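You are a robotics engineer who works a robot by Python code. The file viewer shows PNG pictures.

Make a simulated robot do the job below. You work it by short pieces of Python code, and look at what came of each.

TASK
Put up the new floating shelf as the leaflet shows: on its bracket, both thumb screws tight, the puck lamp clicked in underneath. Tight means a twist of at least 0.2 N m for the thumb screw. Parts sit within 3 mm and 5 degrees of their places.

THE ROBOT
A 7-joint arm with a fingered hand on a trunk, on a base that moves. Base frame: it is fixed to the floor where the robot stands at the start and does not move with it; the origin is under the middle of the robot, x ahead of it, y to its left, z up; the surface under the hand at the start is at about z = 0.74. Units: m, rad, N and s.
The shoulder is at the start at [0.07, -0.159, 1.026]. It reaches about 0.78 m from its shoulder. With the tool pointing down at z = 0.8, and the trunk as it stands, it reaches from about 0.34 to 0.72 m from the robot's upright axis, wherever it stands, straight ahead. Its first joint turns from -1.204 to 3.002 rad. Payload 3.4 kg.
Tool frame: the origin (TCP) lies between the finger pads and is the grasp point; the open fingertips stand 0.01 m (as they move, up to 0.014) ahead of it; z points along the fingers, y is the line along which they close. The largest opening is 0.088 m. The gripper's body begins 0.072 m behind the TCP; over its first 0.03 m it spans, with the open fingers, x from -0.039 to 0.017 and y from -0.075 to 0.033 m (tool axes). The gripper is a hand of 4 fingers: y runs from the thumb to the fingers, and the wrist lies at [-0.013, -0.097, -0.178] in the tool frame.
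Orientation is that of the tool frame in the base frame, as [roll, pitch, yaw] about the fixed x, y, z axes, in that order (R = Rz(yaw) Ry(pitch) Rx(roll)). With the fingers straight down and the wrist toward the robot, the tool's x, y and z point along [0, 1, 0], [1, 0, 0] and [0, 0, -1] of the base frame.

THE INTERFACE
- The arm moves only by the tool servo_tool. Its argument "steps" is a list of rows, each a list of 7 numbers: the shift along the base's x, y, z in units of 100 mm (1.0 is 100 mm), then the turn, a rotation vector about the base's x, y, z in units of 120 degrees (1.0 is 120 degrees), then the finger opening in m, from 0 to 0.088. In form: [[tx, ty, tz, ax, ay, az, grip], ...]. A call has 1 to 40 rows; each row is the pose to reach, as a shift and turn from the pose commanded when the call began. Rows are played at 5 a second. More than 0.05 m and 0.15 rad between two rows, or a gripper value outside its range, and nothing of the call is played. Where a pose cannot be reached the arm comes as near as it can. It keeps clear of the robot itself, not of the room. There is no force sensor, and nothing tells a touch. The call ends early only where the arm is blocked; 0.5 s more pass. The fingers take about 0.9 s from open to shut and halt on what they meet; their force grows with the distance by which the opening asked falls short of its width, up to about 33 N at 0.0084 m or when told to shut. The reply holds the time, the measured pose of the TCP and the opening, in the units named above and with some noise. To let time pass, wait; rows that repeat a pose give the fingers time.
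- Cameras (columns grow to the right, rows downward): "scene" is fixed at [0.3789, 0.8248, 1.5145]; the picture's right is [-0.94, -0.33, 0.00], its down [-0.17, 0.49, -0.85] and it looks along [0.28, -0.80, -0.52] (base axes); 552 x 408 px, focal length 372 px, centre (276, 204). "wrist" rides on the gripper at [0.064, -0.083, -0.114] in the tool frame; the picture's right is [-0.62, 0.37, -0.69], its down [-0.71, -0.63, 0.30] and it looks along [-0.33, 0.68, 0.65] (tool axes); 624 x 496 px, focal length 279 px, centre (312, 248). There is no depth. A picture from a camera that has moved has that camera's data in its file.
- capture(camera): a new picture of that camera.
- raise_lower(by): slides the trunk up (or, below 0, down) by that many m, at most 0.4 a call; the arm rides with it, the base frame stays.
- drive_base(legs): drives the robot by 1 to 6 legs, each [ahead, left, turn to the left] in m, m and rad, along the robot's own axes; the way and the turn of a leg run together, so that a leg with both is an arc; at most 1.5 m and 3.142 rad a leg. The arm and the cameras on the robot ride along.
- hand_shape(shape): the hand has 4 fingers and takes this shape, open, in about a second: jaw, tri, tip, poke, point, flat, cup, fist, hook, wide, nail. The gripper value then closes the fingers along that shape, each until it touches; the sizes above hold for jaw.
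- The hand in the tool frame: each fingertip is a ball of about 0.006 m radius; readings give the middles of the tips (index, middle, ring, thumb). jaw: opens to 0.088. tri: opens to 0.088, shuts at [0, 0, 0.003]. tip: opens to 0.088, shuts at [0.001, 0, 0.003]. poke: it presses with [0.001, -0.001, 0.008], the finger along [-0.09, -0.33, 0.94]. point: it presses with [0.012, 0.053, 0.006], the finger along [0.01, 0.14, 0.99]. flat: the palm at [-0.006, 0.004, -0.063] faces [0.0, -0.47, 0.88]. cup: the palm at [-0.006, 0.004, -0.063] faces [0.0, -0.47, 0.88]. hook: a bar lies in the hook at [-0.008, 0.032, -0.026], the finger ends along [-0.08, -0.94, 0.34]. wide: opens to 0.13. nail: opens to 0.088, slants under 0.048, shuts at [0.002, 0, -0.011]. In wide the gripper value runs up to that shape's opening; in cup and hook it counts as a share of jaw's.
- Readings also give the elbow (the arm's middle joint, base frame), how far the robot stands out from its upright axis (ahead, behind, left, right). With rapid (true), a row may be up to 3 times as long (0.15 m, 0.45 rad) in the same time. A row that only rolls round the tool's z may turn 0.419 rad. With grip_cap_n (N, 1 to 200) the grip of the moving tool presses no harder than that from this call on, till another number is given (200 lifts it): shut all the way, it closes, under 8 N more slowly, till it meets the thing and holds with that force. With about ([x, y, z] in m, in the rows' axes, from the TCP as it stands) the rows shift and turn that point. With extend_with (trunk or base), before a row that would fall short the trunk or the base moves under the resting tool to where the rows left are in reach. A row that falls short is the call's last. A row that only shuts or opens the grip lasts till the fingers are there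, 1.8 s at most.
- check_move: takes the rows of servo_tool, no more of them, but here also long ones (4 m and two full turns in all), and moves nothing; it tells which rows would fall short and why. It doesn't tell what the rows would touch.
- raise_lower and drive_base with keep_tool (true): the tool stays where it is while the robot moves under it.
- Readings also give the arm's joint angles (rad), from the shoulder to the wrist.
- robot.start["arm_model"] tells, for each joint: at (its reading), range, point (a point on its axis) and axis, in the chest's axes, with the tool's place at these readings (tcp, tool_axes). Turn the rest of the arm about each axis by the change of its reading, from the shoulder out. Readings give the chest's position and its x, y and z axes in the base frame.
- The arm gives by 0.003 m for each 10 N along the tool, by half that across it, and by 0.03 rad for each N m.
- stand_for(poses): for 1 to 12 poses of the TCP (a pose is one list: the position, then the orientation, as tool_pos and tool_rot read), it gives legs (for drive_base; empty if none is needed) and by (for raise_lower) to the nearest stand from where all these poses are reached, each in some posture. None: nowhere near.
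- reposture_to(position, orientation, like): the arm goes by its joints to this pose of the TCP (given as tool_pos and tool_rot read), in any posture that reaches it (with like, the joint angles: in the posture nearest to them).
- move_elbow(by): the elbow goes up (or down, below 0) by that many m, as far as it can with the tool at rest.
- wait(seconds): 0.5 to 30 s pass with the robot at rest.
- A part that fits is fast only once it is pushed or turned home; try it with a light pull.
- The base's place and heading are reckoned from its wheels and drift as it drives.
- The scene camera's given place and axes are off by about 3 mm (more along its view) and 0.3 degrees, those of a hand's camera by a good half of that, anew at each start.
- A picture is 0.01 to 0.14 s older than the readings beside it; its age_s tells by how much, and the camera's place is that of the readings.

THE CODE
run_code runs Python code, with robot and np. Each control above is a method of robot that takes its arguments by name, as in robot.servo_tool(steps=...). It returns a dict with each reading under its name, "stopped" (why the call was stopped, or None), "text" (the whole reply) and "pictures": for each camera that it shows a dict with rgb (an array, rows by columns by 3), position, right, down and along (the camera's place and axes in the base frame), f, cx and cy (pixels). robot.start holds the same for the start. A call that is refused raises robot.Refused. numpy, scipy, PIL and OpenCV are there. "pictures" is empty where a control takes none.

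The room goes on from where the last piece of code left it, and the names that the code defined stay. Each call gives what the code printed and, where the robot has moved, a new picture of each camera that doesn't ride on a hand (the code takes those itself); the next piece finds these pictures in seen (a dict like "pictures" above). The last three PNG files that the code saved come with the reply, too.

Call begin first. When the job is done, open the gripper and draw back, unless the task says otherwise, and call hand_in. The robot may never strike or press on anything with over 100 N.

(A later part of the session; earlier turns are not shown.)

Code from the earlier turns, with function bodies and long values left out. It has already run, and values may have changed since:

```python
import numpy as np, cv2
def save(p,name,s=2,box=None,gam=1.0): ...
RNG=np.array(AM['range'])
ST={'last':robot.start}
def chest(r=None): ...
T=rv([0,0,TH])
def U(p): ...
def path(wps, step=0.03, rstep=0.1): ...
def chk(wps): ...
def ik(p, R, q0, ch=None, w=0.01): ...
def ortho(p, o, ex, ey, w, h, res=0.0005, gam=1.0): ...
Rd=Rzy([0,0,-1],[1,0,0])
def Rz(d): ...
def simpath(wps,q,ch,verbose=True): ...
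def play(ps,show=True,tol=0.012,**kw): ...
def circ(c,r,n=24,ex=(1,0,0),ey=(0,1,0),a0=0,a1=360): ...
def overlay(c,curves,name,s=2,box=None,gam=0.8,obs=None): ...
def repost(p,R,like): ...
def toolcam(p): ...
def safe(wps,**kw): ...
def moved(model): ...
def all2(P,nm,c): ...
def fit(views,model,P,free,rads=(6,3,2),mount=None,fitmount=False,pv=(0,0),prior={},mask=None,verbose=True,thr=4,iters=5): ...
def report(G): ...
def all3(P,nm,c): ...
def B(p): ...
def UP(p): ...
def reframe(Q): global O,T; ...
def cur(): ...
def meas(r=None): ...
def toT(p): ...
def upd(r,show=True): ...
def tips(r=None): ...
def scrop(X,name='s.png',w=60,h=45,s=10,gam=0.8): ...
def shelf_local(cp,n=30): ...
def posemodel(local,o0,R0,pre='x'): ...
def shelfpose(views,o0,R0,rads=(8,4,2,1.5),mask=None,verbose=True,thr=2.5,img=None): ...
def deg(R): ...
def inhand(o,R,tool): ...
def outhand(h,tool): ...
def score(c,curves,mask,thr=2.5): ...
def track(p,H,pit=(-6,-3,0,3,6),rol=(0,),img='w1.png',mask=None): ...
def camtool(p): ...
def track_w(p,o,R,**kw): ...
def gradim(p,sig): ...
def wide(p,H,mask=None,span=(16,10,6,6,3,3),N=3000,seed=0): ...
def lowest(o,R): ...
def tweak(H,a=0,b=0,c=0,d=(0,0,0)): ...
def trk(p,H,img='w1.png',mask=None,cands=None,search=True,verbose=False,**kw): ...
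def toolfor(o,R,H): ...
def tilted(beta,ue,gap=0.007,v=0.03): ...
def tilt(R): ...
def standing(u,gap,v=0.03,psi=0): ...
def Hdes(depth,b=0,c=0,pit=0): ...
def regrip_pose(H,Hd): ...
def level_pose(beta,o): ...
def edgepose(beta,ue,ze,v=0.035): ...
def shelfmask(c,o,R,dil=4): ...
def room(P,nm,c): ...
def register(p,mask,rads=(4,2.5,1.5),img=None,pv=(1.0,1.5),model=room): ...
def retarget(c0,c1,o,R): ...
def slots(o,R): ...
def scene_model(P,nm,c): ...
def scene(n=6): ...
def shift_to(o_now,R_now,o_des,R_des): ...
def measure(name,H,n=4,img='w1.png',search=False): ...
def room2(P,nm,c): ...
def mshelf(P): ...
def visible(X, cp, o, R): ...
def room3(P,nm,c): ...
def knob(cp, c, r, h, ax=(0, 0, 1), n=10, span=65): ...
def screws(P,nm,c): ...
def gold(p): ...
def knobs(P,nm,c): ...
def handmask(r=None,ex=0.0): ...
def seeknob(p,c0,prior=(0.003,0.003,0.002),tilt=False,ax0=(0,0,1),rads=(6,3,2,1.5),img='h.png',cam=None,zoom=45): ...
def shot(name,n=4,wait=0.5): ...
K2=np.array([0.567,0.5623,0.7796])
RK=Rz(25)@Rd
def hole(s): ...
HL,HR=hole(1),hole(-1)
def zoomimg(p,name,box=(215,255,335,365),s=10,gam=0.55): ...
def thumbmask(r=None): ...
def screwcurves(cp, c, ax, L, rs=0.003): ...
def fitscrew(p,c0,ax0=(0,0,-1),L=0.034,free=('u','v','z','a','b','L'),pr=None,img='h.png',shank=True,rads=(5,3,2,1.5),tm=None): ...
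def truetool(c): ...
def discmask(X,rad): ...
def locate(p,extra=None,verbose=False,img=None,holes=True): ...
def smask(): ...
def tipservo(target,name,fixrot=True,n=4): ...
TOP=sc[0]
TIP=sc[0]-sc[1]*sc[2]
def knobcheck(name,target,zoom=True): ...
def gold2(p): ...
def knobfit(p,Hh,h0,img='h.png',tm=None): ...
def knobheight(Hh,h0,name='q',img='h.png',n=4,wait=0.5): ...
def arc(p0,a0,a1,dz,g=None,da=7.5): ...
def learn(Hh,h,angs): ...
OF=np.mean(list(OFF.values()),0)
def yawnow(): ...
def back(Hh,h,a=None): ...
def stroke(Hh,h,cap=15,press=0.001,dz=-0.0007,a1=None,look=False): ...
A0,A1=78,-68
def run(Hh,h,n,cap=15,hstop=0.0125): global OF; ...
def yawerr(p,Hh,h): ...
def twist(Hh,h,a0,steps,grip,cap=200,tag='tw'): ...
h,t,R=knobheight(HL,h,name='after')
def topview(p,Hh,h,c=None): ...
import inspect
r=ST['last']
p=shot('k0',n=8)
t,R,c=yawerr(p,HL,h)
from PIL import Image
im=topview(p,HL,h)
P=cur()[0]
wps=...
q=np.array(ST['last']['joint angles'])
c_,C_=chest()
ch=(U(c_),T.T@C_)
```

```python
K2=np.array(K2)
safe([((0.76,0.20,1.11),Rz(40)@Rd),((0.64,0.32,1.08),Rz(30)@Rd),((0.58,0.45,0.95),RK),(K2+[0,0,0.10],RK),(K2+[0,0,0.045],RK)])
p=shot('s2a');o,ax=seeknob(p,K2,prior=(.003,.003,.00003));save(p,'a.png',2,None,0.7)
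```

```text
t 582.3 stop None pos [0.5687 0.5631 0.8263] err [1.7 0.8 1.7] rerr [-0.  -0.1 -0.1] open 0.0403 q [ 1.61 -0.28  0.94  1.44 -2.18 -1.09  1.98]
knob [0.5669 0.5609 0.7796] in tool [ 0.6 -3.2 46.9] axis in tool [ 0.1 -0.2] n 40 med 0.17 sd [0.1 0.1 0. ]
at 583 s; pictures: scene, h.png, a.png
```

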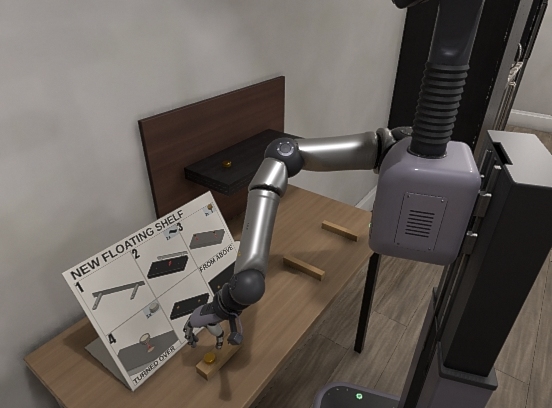

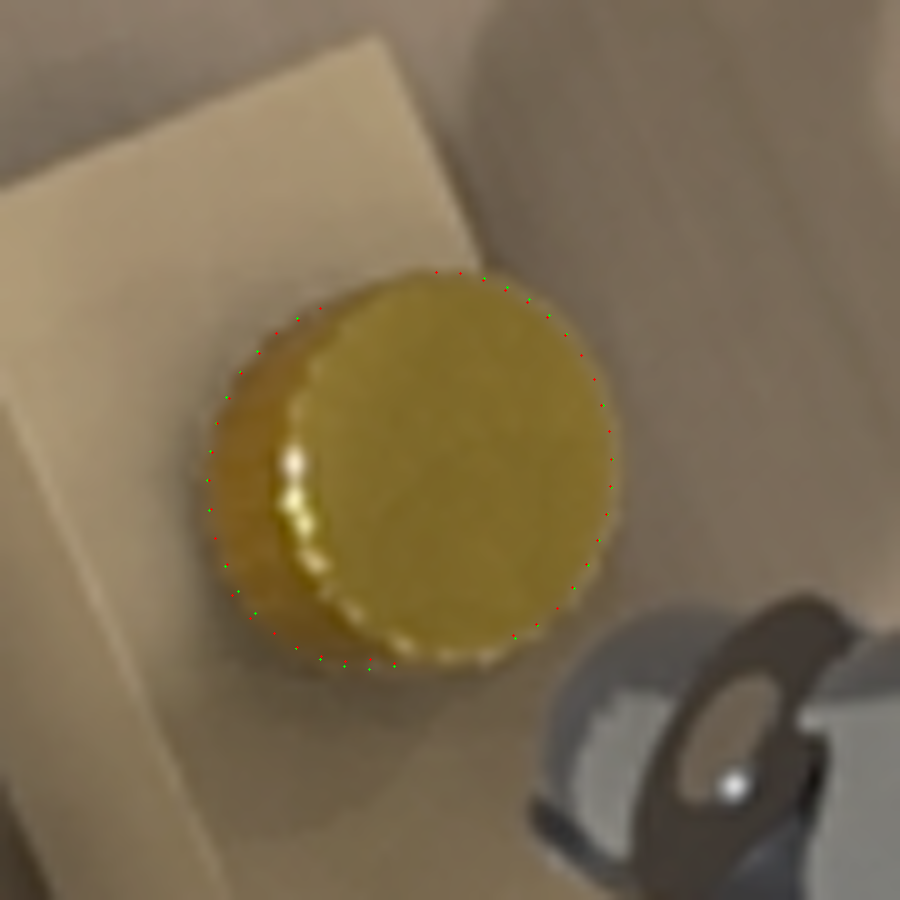

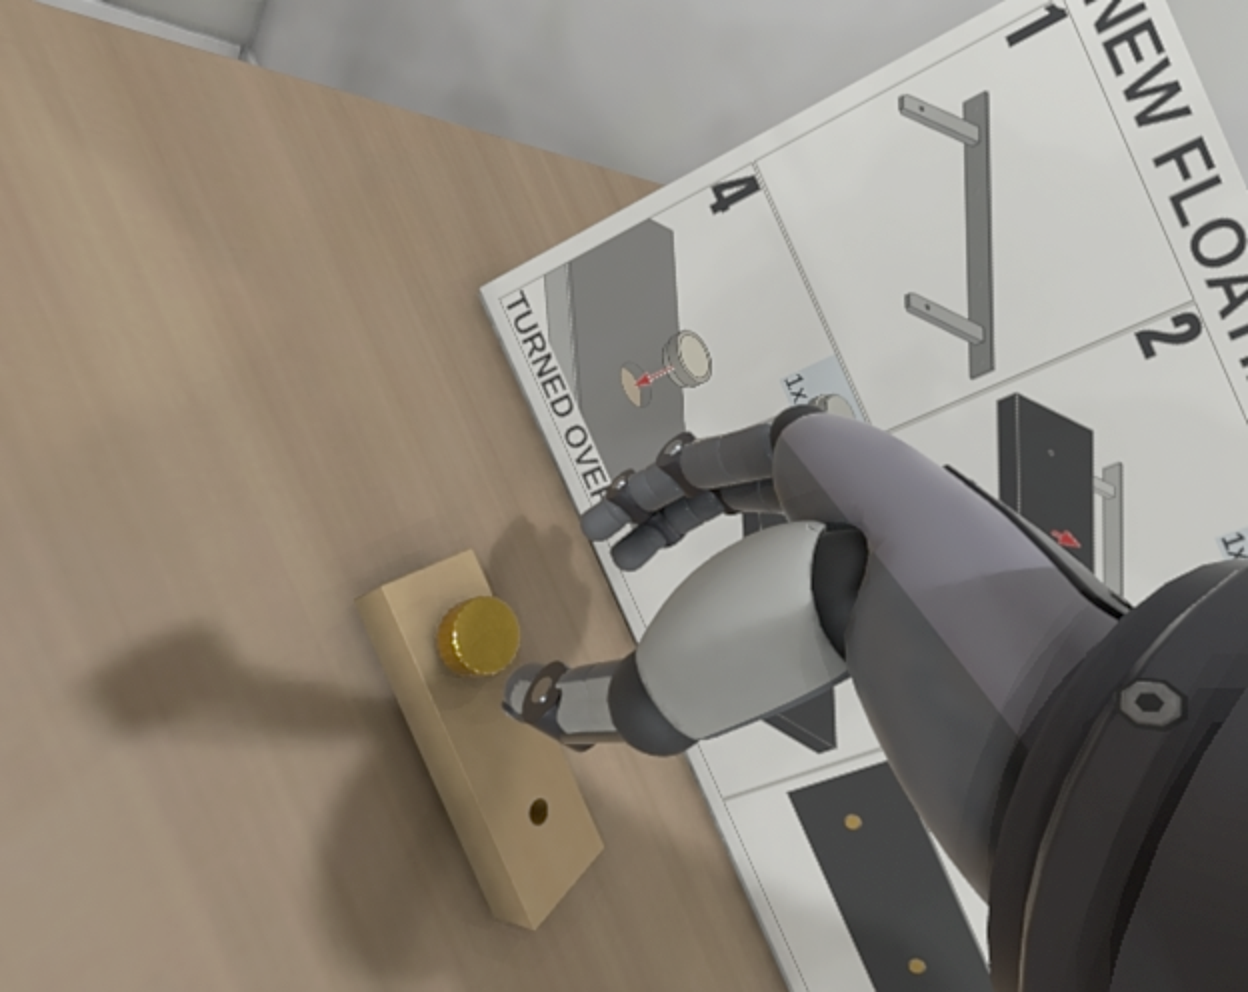

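```python
def rel(p,o):
    # shift that brings the tool's axis onto o
    t,R=p['tool'];return o-t
d=rel(p,o);P=cur()[0]+[d[0],d[1],0];P[2]=K2[2]+0.012
safe([(P,RK)],step=0.01)
p=shot('s2b');o,ax=seeknob(p,o,prior=(.003,.003,.00003))
d=rel(p,o);print(d*1e3, p['tool'][0], cur()[0])
P=cur()[0]+[d[0]-0.0003,d[1],d[2]-0.002]
safe([(P,RK)],step=0.005)
p=shot('s2c');o,ax=seeknob(p,o,prior=(.003,.003,.00003));print(rel(p,o)*1e3)
```

```text
t 584.2 stop None pos [0.5651 0.5611 0.7916] err [ 1.1 -0.3 -0. ] rerr [-0.  -0.1 -0.1] open 0.0403 q [ 1.49 -0.29  0.92  1.38 -2.27 -1.09  1.99]
knob [0.5666 0.562  0.7796] in tool [ 0.4  1.3 11.9] axis in tool [ 0.1 -0.1] n 31 med 0.15 sd [0.1 0.1 0. ]
[  1.038    0.8507 -11.9197] [0.5656 0.5611 0.7915] [0.564  0.5614 0.7916]
t 585.8 stop None pos [0.5653 0.5624 0.7791] err [0.6 0.2 1.4] rerr [-0.  -0.1 -0.1] open 0.0403 q [ 1.46 -0.3   0.9   1.34 -2.28 -1.07  1.99]
knob [0.5672 0.5617 0.7796] in tool [-0.9  0.8  0.2] axis in tool [ 0.1 -0.1] n 25 med 0.18 sd [0.1 0.1 0. ]
[ 1.0893 -0.4615 -0.2331]
at 586 s; pictures: scene, h.png
```

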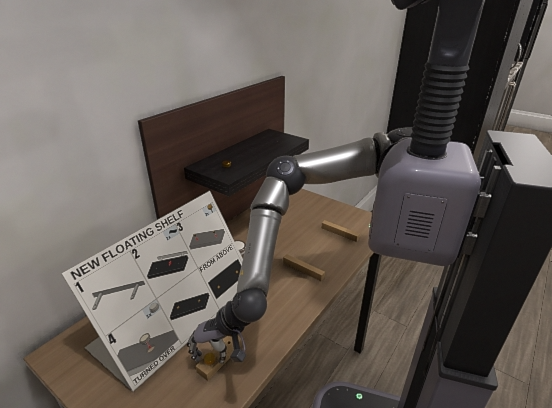

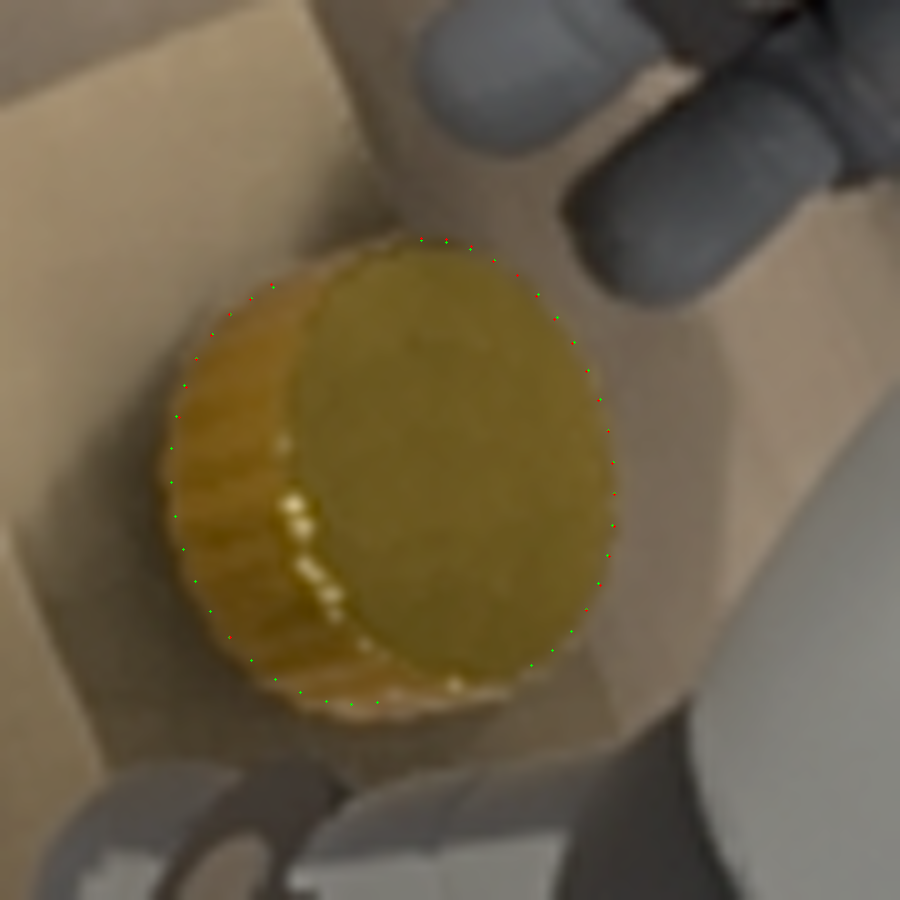

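```python
safe([(cur()[0]+[0.0010,-0.0004,-0.0012],RK)],step=0.005)
p=shot('s2d');o,ax=seeknob(p,o,prior=(.003,.003,.00003));print(rel(p,o)*1e3)
play(path([(None,None,0.0)]),grip_cap_n=12);print(ST['last']['fingertips'])
safe([(cur()[0]+[0,0,0.04],RK)],step=0.005)
p=shot('s2e');sc=fitscrew(p,TOP,-(TIP-TOP),L=.033,free=('u','v','z','a','b'),pr=dict(z=.001));save(p,'a.png',2,None,0.7)
```

```text
t 586.9 stop None pos [0.5675 0.5609 0.7771] err [ 1.7 -1.   0.6] rerr [-0.  -0.1 -0.1] open 0.0403 q [ 1.46 -0.3   0.9   1.33 -2.29 -1.07  1.99]
knob [0.5665 0.5606 0.7796] in tool [ 0.3  0.1 -1.4] axis in tool [ 0.1 -0.2] n 26 med 0.15 sd [0.1 0.1 0. ]
[-0.0493  0.2807  1.4124]
t 588.9 stop None pos [0.5675 0.5607 0.7768] err [ 1.8 -1.2  0.3] rerr [-0.  -0.1 -0.1] open 0.016 q [ 1.46 -0.3   0.9   1.34 -2.29 -1.07  1.99]
[[0.0079, 0.0128, 0.0037], [-0.0073, 0.0136, 0.0028], [-0.0207, -0.0062, -0.049], [-0.0016, -0.0175, 0.0028]]
t 591.0 stop None pos [0.5666 0.5614 0.8169] err [ 0.8 -0.4  0.4] rerr [-0.  -0.1 -0.1] open 0.0156 q [ 1.54 -0.26  0.98  1.43 -2.25 -1.12  1.96]
n 35 med 0.161 in<.7 0.89 u=1.9(0.2) v=1.7(0.3) z=-0.3(0.4) a=-1.6(6.4) b=-56.2(6.7)
g F:15/0.0 N:10/-0.1 S2:4/0.2
c tip:4/-0.0 s2:2/0.3
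top [ 0.5  0.2 -1. ] tip [-2.4 -0.3 31.9] lean deg [-5.1 -0.8] L 33.0
at 592 s; pictures: scene, h.png, a.png
```

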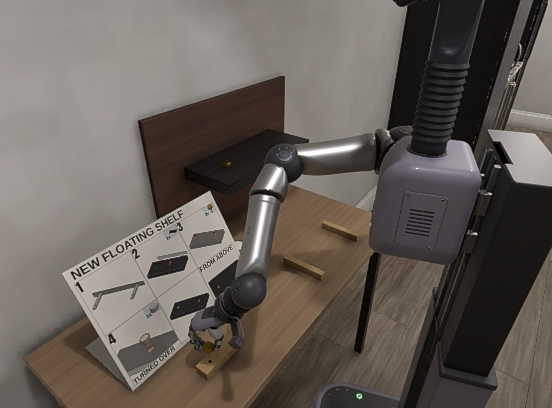

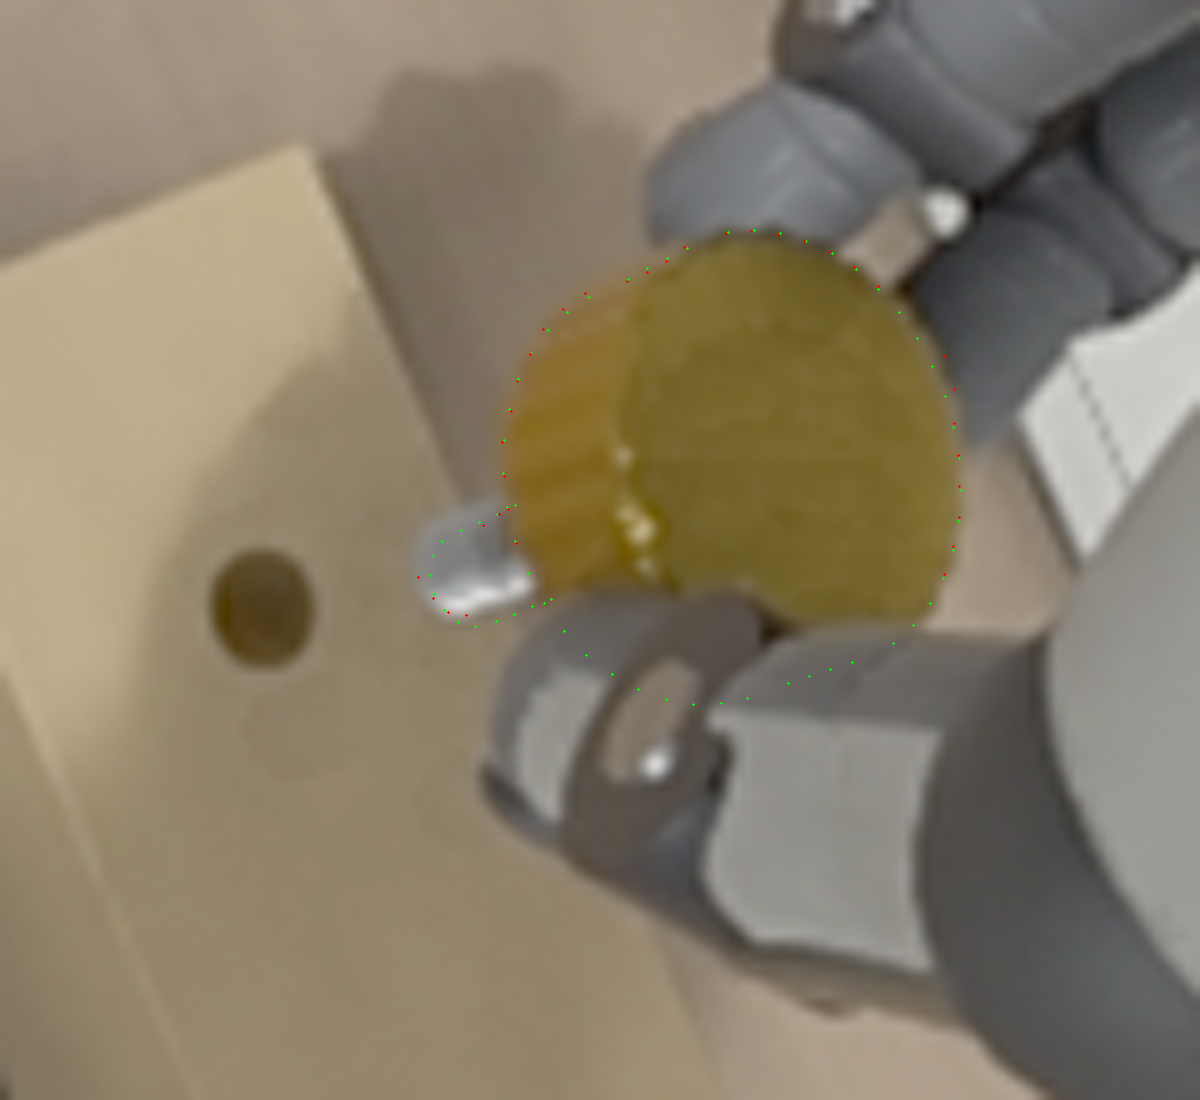

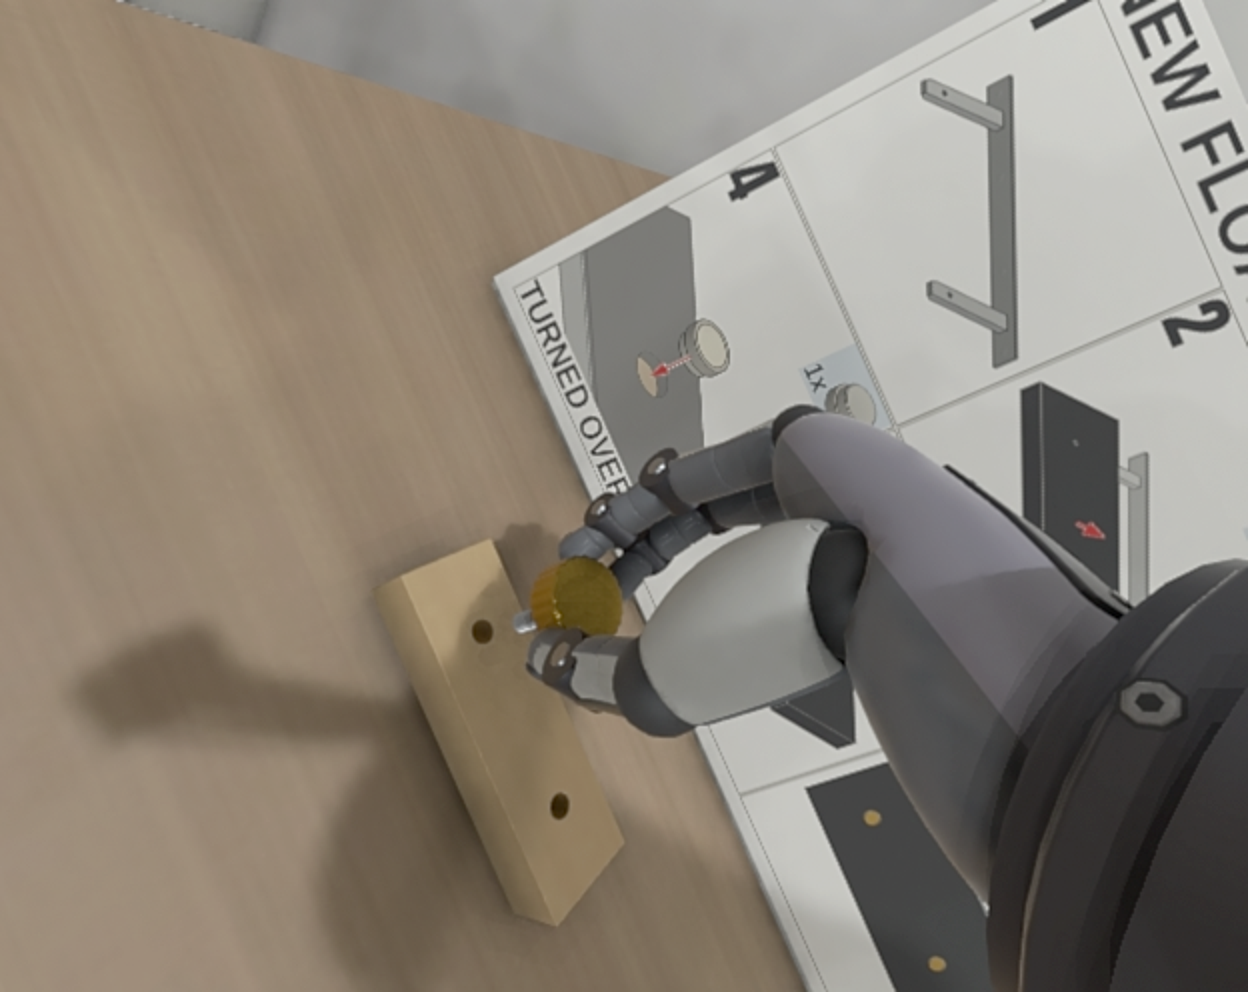

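```python
RH=Rz(35)@Rd
wps=[((0.575,0.53,0.88),RK),((0.58,0.45,0.95),RK),((0.64,0.32,1.08),Rz(30)@Rd),((0.74,0.15,1.11),RH),((0.81,-0.02,1.11),RH),(HR+[0,0,0.06],RH)]
print(chk(wps+[(HR+[0,0,0.015],RH)]+arc(HR+[0,0,0.015],35,70,0,da=35)+arc(HR+[0,0,0.015],70,-75,0,da=30)))
safe(wps)
p=shot('s2f',n=8);sc=fitscrew(p,sc[0],sc[1],L=.033,free=('u','v','z','a','b'),pr=dict(z=.0005));save(p,'a.png',2,None,0.7)
print(ST['last']['fingertips'])
```

```text
every row is in reach
fingertips at the last pose, as now bent (base frame): [[0.797, -0.333, 1.04], [0.782, -0.333, 1.041], [0.769, -0.317, 1.099], [0.79, -0.303, 1.042]]
t 599.1 stop None pos [ 0.8479 -0.0804  1.088 ] err [ 2.5 -0.4 -0.5] rerr [-0.1 -0.1  0.1] open 0.0143 q [ 2.36  1.46  0.97  1.24 -1.23 -1.21 -0.55]
n 40 med 0.166 in<.7 0.88 u=-0.6(0.2) v=0.3(0.3) z=0.1(0.3) a=19.9(5.3) b=39.4(4.0)
g F:13/0.1 N:11/0.0 S2:4/-0.4
c tip:7/0.0 s1:1/-0.3 s2:4/-0.1
top [-0.1  0.5 -0.9] tip [-1.7 -0.6 32.1] lean deg [-2.8 -2. ] L 33.0
[[0.0079, 0.0128, 0.0037], [-0.0078, 0.0126, 0.0036], [-0.0208, -0.0028, -0.0555], [-0.0003, -0.0161, 0.0027]]
at 600 s; pictures: scene, h.png, a.png
```

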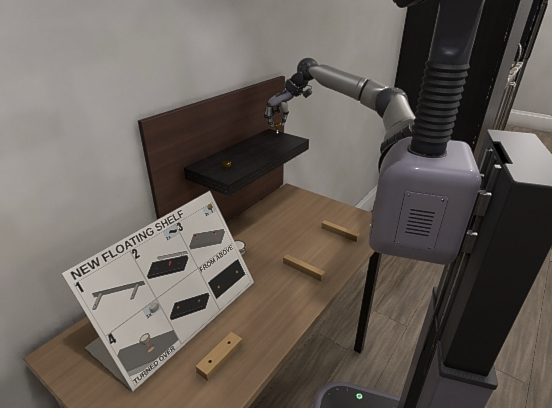

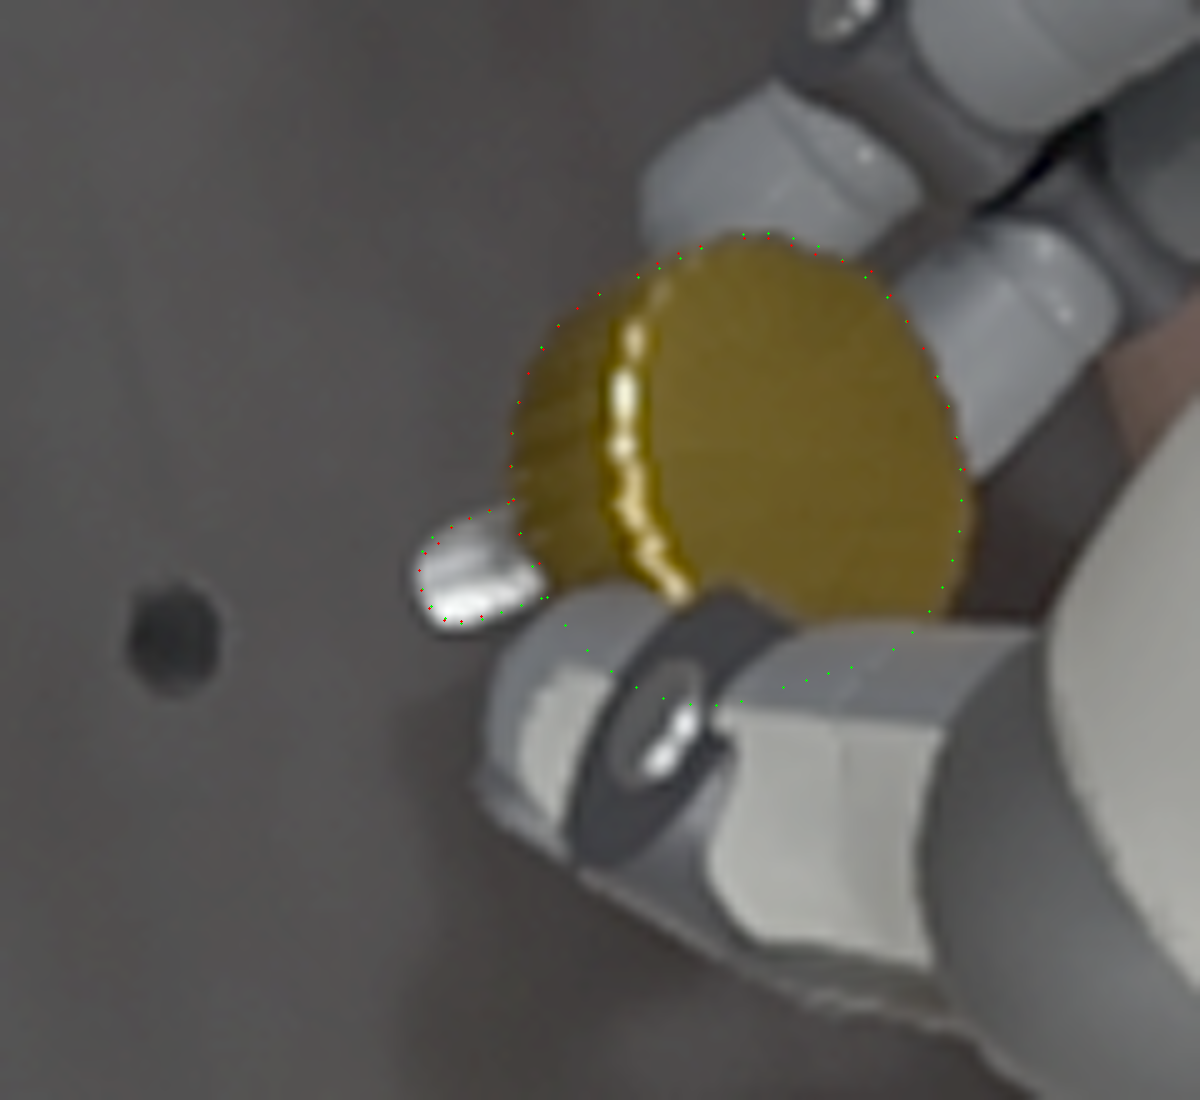

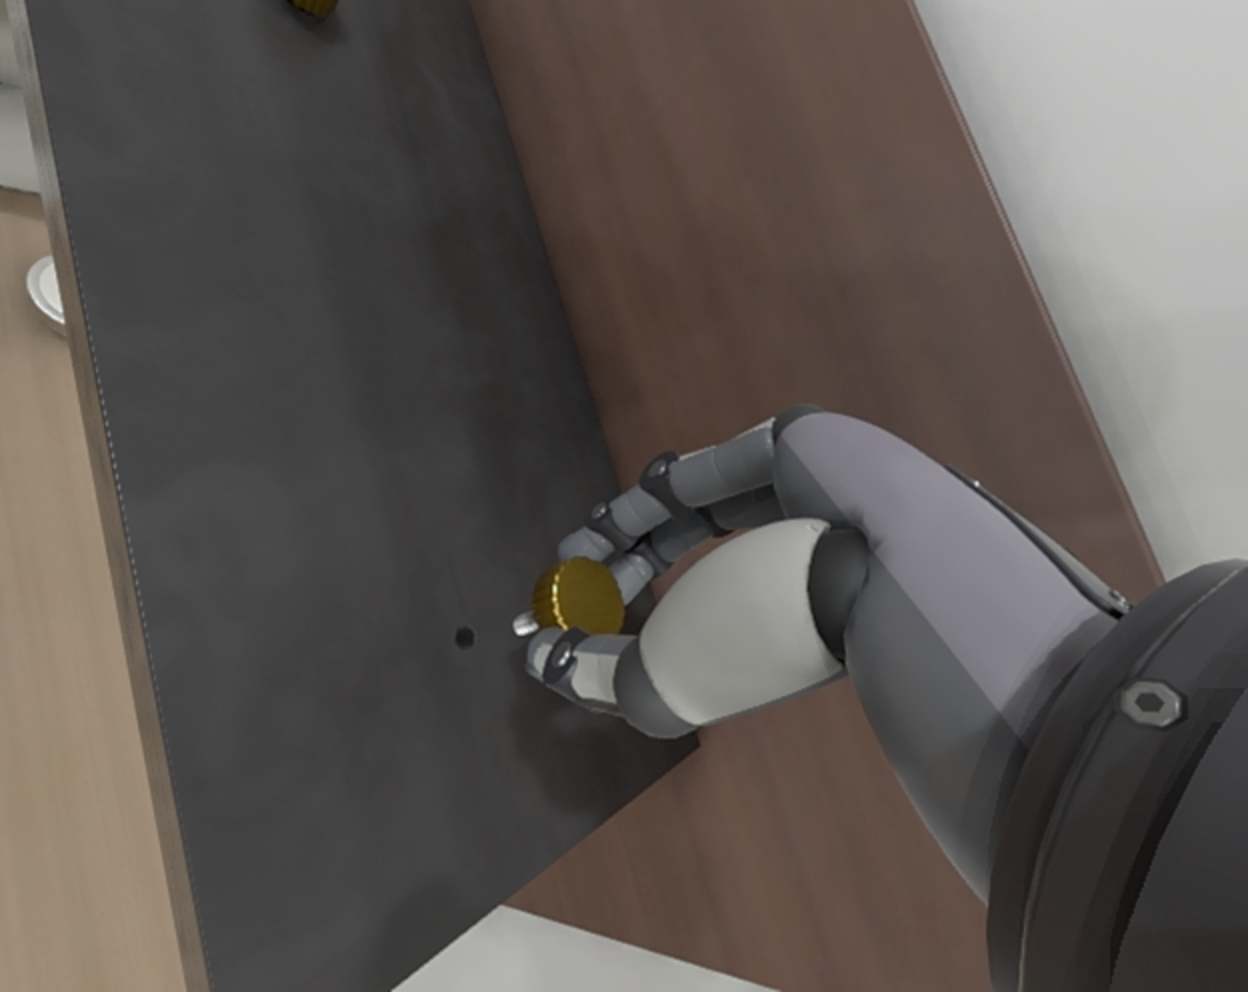

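```python
TOP=sc[0];TIP=sc[0]-sc[1]*sc[2]
w,p,c,tip=tipservo(HR+[0,0,0.010],'t1');safe([w],step=0.008)
p=shot('s2g',n=8);sc=fitscrew(p,sc[0],sc[1],L=.033,free=('u','v','z','a','b'),pr=dict(z=.0003),img=None);TOP=sc[0];TIP=sc[0]-sc[1]*sc[2]
w,p,c,tip=tipservo(HR+[0,0,0.003],'t2');safe([w],step=0.004)
w,p,c,tip=tipservo(HR+[0,0,0.0015],'t3');safe([w],step=0.004)
w,p,c,tip=tipservo(HR+[0,0,0.0015],'t4',n=8)
overlay(c,{'h':circ(HR,0.0035,16),'t':circ(tip,0.003,12)},'w1.png',12,(225,270,325,350),0.5)
```

```text
n 97 med 0.086 in<.7 0.97 
g pR:7/0.5 pTb:7/-0.1 sFP:28/0.0 sFT:24/0.0 sBT:14/-0.1 sRT:9/-0.0 shR:8/0.0
[[-0.3  1.8  1.1 -2.3  0.1  0.5]] [0.11 0.15 0.14 0.54 0.64 0.21]
tip err mm [ 3.7 -1.  18.2] lean [ 0.2 -3.5]
t 601.4 stop None pos [ 0.8428 -0.08    1.0705] err [1.  0.9 0.1] rerr [-0.1 -0.   0. ] open 0.0144 q [ 2.34  1.49  0.96  1.24 -1.17 -1.17 -0.57]
n 40 med 0.119 in<.7 1.0 u=0.0(0.1) v=0.1(0.2) z=0.0(0.2) a=5.2(4.9) b=-1.2(3.9)
g F:13/0.1 N:11/0.0 S2:4/-0.3
c tip:7/-0.0 s1:2/-0.3 s2:3/0.0
top [-0.1  0.6 -0.9] tip [-1.7 -0.7 32.1] lean deg [-2.9 -2.2] L 33.0
n 91 med 0.093 in<.7 0.97 
g pR:5/0.4 pT:5/0.0 sFP:28/0.0 sFT:24/0.0 sBT:12/0.0 sRT:11/0.0 shR:6/0.5
[[ 1.   0.6  0.2 -0.4  1.3  0.9]] [0.1  0.15 0.14 0.59 0.63 0.22]
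tip err mm [-0.2  1.   6.9] lean [-0.3 -0.3]
t 603.4 stop None pos [ 0.8432 -0.0821  1.0627] err [ 1.3 -0.1 -0.7] rerr [-0.1  0.1  0.1] open 0.0143 q [ 2.33  1.5   0.95  1.25 -1.17 -1.15 -0.58]
n 85 med 0.073 in<.7 0.95 
g pR:5/0.5 pT:5/-0.0 sFP:28/0.0 sFT:23/-0.0 sBT:13/-0.1 sRT:11/-0.1
[[ 0.7  1.3 -0.  -1.3 -0.4 -0.7]] [0.09 0.16 0.16 0.58 0.65 0.22]
tip err mm [-0.3 -0.5  0.8] lean [-0.3 -0.2]
t 604.3 stop None pos [ 0.8423 -0.0824  1.0616] err [ 0.3 -0.7 -1. ] rerr [-0.1  0.2  0. ] open 0.0143 q [ 2.33  1.51  0.95  1.25 -1.16 -1.15 -0.59]
n 82 med 0.072 in<.7 0.93 
g pR:4/0.5 pT:5/-0.0 sFP:27/0.0 sFT:23/0.0 sBT:13/-0.0 sRT:10/-0.0
[[ 1.6  1.3  0.8 -0.7  0.2  0.9]] [0.09 0.17 0.16 0.59 0.66 0.23]
tip err mm [-0.3  0.4 -0.3] lean [0.1 0.1]
at 605 s; pictures: scene, w1.png
```

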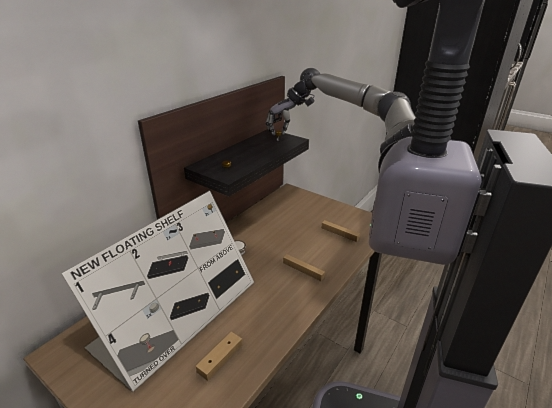

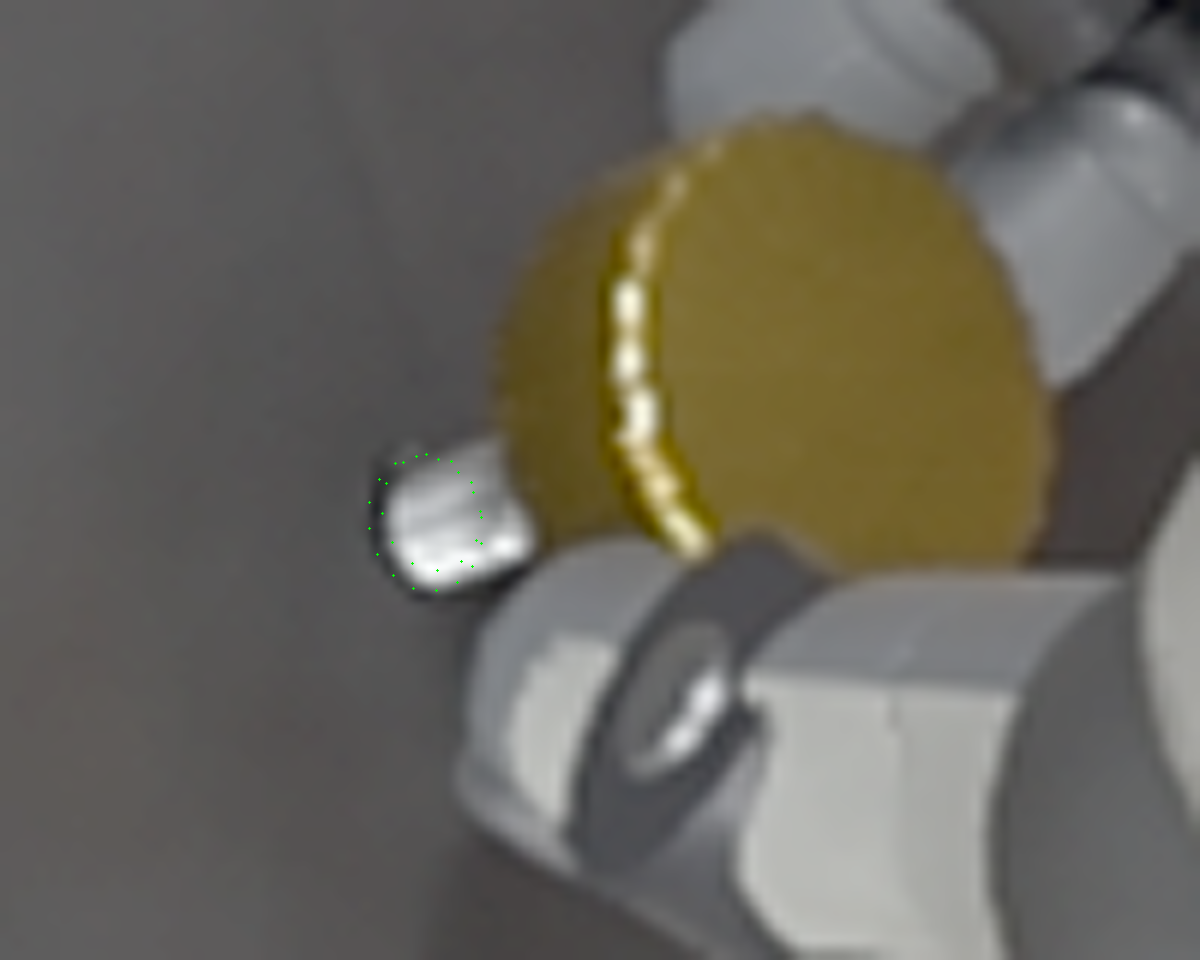

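```python
P=cur()[0]+[0.0002,-0.0002,0]
safe([(P,None),(P-[0,0,0.005],None)],step=0.001)
p,c,t,R,o=knobcheck('k1',HR)
```

```text
t 606.3 stop None pos [ 0.8445 -0.081   1.0567] err [ 2.3  0.8 -0.9] rerr [-0.1  0.2 -0. ] open 0.0143 q [ 2.32  1.51  0.94  1.25 -1.16 -1.14 -0.6 ]
n 28 med 0.194 in<.7 0.93 u=-0.5(0.3) v=-0.3(0.4) z=0.1(0.6) a=-4.0(15.2) b=3.2(14.1)
g F:13/0.1 N:11/-0.0 S2:4/-0.2
top [-0.6  0.2 -0.8] tip [-2.2 -0.9 32.2] lean deg [-2.7 -2. ] L 33.0
tool rel hole [-0.2 -0.7 28.7] knob top rel hole [ 0.3 -1.1 29.5] fingers [[0.0067, 0.0128, 0.0039], [-0.0075, 0.0143, 0.0032], [-0.0208, -0.0028, -0.0555], [-0.0011, -0.0171, 0.0031]]
at 607 s; pictures: scene, w1.png
```

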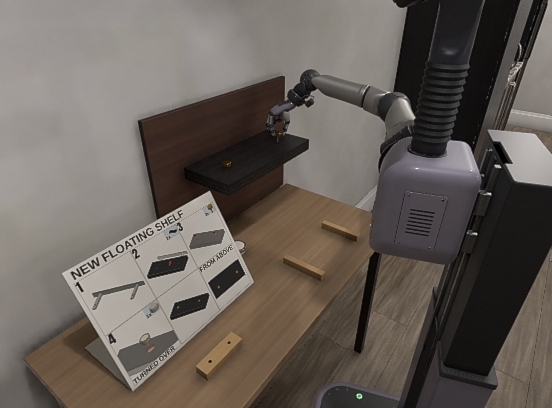

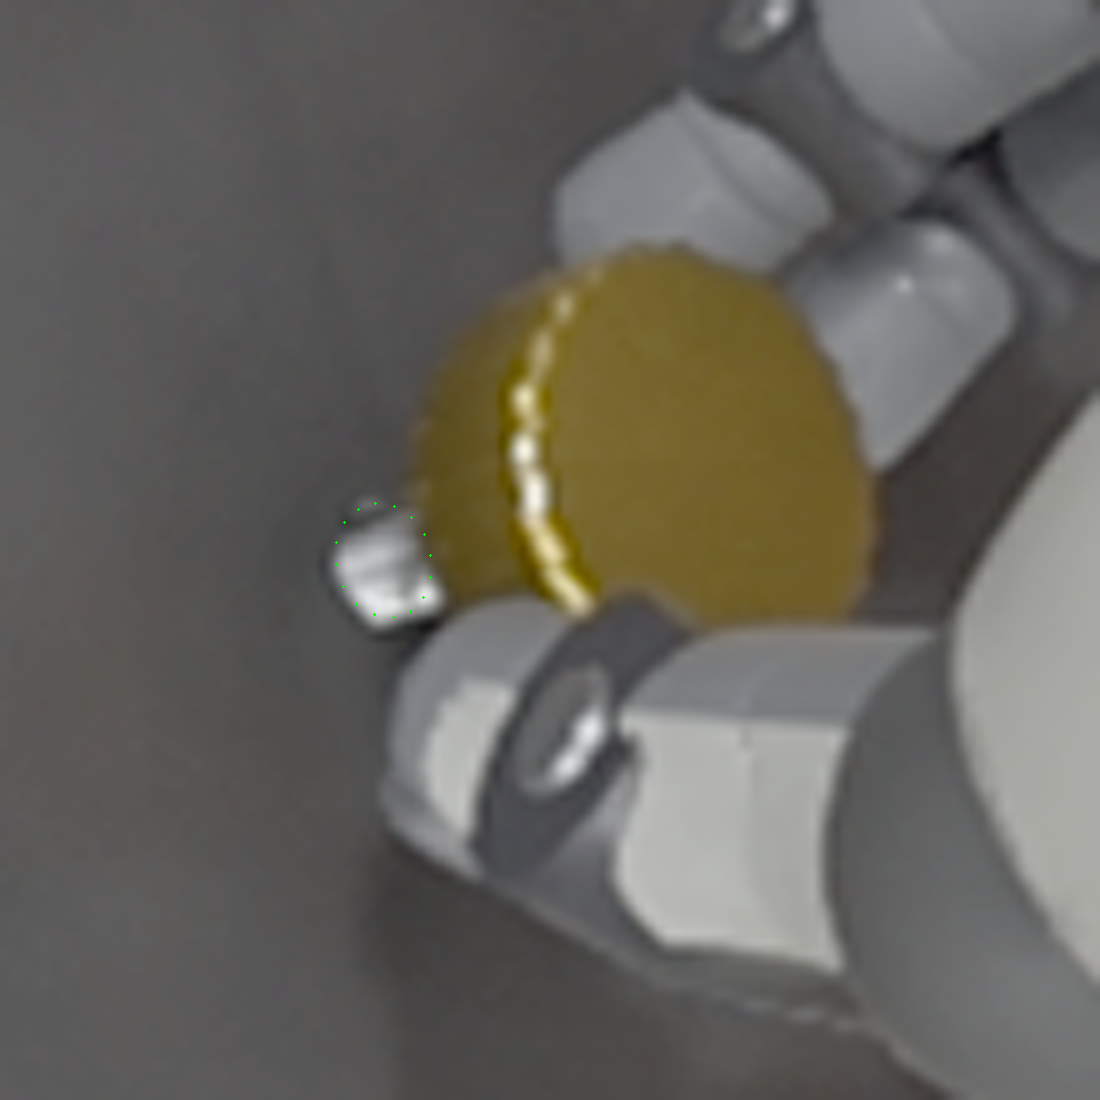

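```python
P=cur()[0]+[-0.0002,0.0007,-0.001]
safe([(P,None),(P-[0,0,0.0083],None)],step=0.001)
p,c,t,R,o=knobcheck('k2',HR)
play(path([(None,None,0.04)]))
hR,t,R=knobheight(HR,0.020)
```

```text
t 609.5 stop None pos [ 0.8447 -0.0807  1.0459] err [ 2.7  0.5 -2.4] rerr [-0.1  0.2 -0. ] open 0.0134 q [ 2.31  1.52  0.93  1.26 -1.15 -1.11 -0.6 ]
n 30 med 0.355 in<.7 0.9 u=0.4(0.2) v=-1.5(0.4) z=-0.7(0.6) a=-14.6(15.5) b=-18.5(14.8)
g F:15/0.1 N:11/-0.1 S2:4/-0.4
top [ 0.3 -1.  -1.6] tip [-2.  -1.8 31.3] lean deg [-4.  -1.4] L 33.0
tool rel hole [ 0.3  0.6 18.5] knob top rel hole [-0.7  0.2 20. ] fingers [[0.0067, 0.0128, 0.0039], [-0.0086, 0.0127, 0.0041], [-0.0208, -0.0028, -0.0555], [-0.0011, -0.0171, 0.0031]]
t 611.5 stop None pos [ 0.8428 -0.081   1.0473] err [ 0.9  0.2 -1. ] rerr [-0.   0.  -0.1] open 0.0403 q [ 2.31  1.52  0.93  1.26 -1.15 -1.11 -0.6 ]
knob height 20.21 lat -0.04 0.12 n 38 med 0.45 tool rel hole [-0.6  0.  19.5] cmd-true [-2.8 -1.1  0.4]
at 612 s; pictures: scene, w1.png, h.png
```

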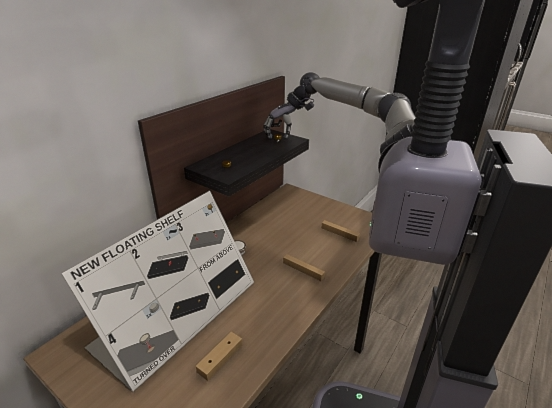

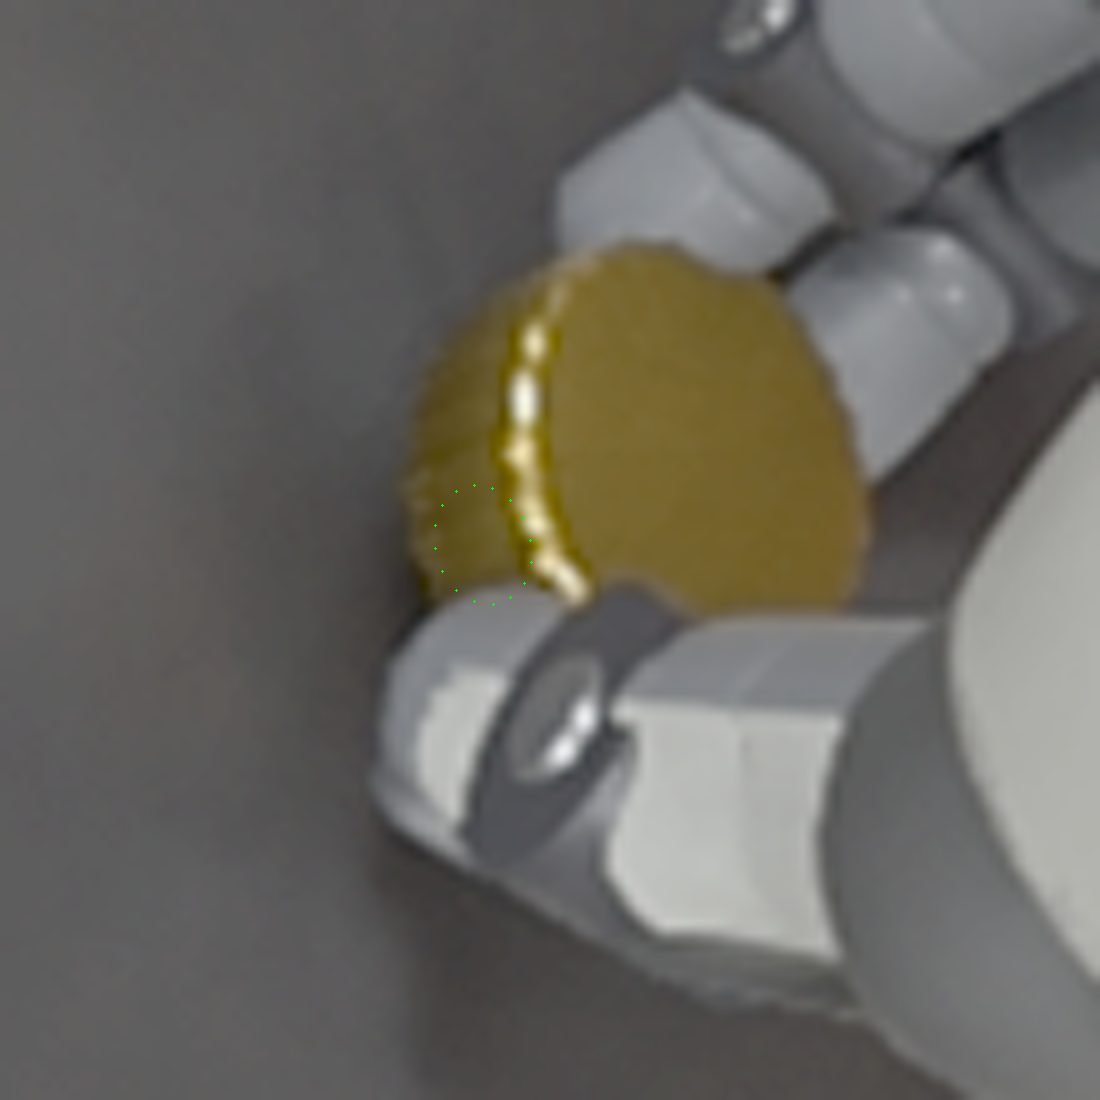

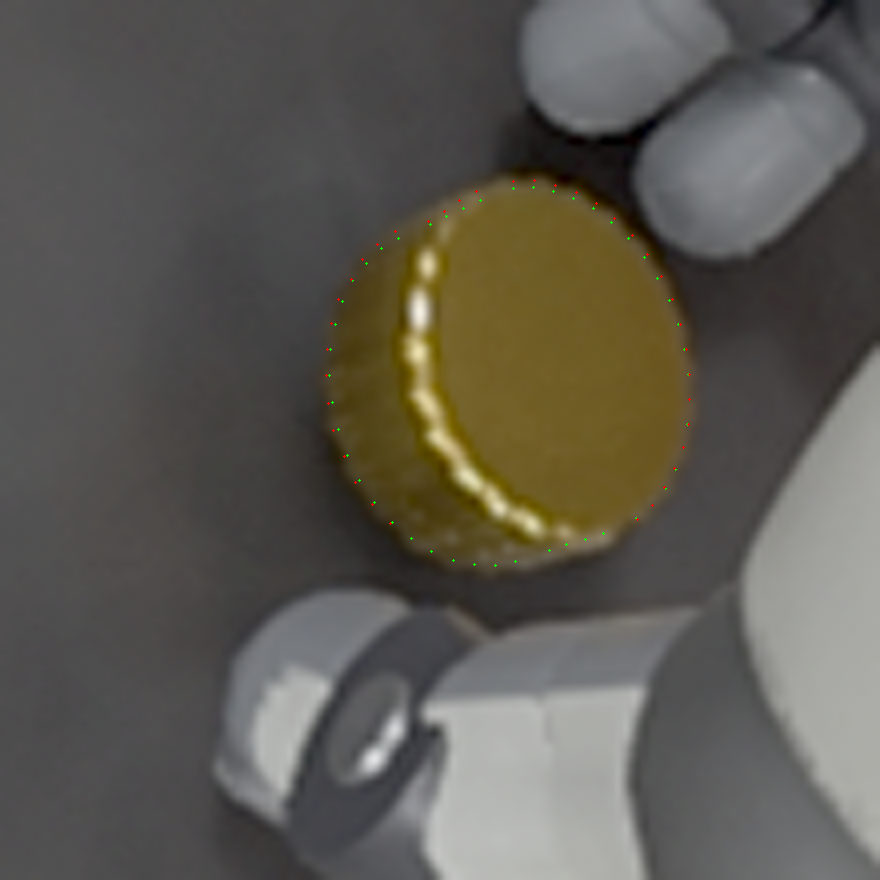

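```python
P=HR+[0,0,0.0195]+[-0.0028,-0.0011,0.0004]
safe([(P,Rz(35)@Rd,0.042)],step=0.005,rstep=0.03)
print(chk(arc(P,35,74,0,da=20)+arc(P,74,-72,0,da=20)))
OFFR=learn(HR,hR,[68,25,-20,-65])
```

```text
t 613.0 stop None pos [ 0.845  -0.0806  1.047 ] err [ 2.4  0.6 -1.4] rerr [ 0.2  0.2 -0. ] open 0.0419 q [ 2.32  1.5   0.93  1.29 -1.23 -1.12 -0.56]
every row is in reach
fingertips at the last pose, as now bent (base frame): [[0.795, -0.347, 1.046], [0.781, -0.347, 1.046], [0.766, -0.315, 1.096], [0.786, -0.293, 1.047]]
knob height 20.07 lat -0.07 0.05 n 39 med 0.33 tool rel hole [-0.3 -0.1 20.1] cmd-true [-2.5 -1.  -0.2]
68 [ 2.01  1.26  1.07  0.83 -0.79 -1.44 -1.35] [ 0.29 -0.36  0.27]
knob height 19.94 lat -0.03 0.02 n 40 med 0.19 tool rel hole [ 0.5 -1.  20.4] cmd-true [-3.3 -0.1 -0.5]
25 [ 2.25  1.56  1.02  1.39 -1.4  -1.08 -0.3 ] [ 0.42 -0.15  0.01]
knob height 19.91 lat 0.0 0.04 n 37 med 0.29 tool rel hole [-0.1  0.5 20.7] cmd-true [-2.7 -1.6 -0.8]
-20 [ 2.26  1.54  1.01  1.64 -2.   -1.24  0.83] [ 0.04 -0.02  0.07]
knob height 20.26 lat 0.06 0.01 n 34 med 0.15 tool rel hole [ 1.  -0.6 20.3] cmd-true [-3.8 -0.5 -0.4]
-65 [ 2.19  1.27  0.94  1.5  -2.05 -1.6   1.64] [-0.25  0.12  0.24]
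at 623 s; pictures: scene
```

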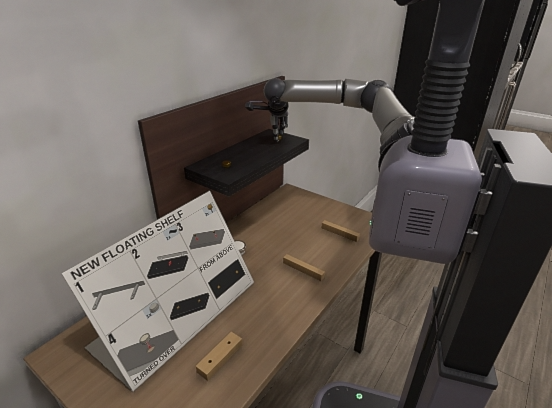

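```python
OFL=OF.copy()
OF=np.mean(list(OFFR.values()),0);print(OF)
A0,A1=70,-68
hR=0.020
back(HR,hR);hR,t,R=knobheight(HR,hR)
hR=run(HR,hR,4,cap=15)
```

```text
[-0.0031 -0.0008 -0.0005]
knob height 18.47 lat -0.02 0.02 n 19 med 0.64 tool rel hole [-1.6  1.2 17.8] cmd-true [-1.5 -1.9 -0.3]
  end: open 0.0172 0.0169 err [ 1.4 -1.2 -0.5] rerr [0.08 0.03 0.01]
knob height 19.78 lat -0.07 0.05 n 36 med 0.45 tool rel hole [-1.   0.5 14.9] cmd-true [-2.1 -1.3  0.7]
  end: open 0.0177 0.0167 err [ 3.   1.4 -1.2] rerr [ 0.26 -0.08  0.35]
knob height 19.39 lat -0.07 0.05 n 37 med 0.26 tool rel hole [-0.6  0.1 17.6] cmd-true [-2.3 -1.  -0.4]
at 657 s; pictures: scene, h.png
```

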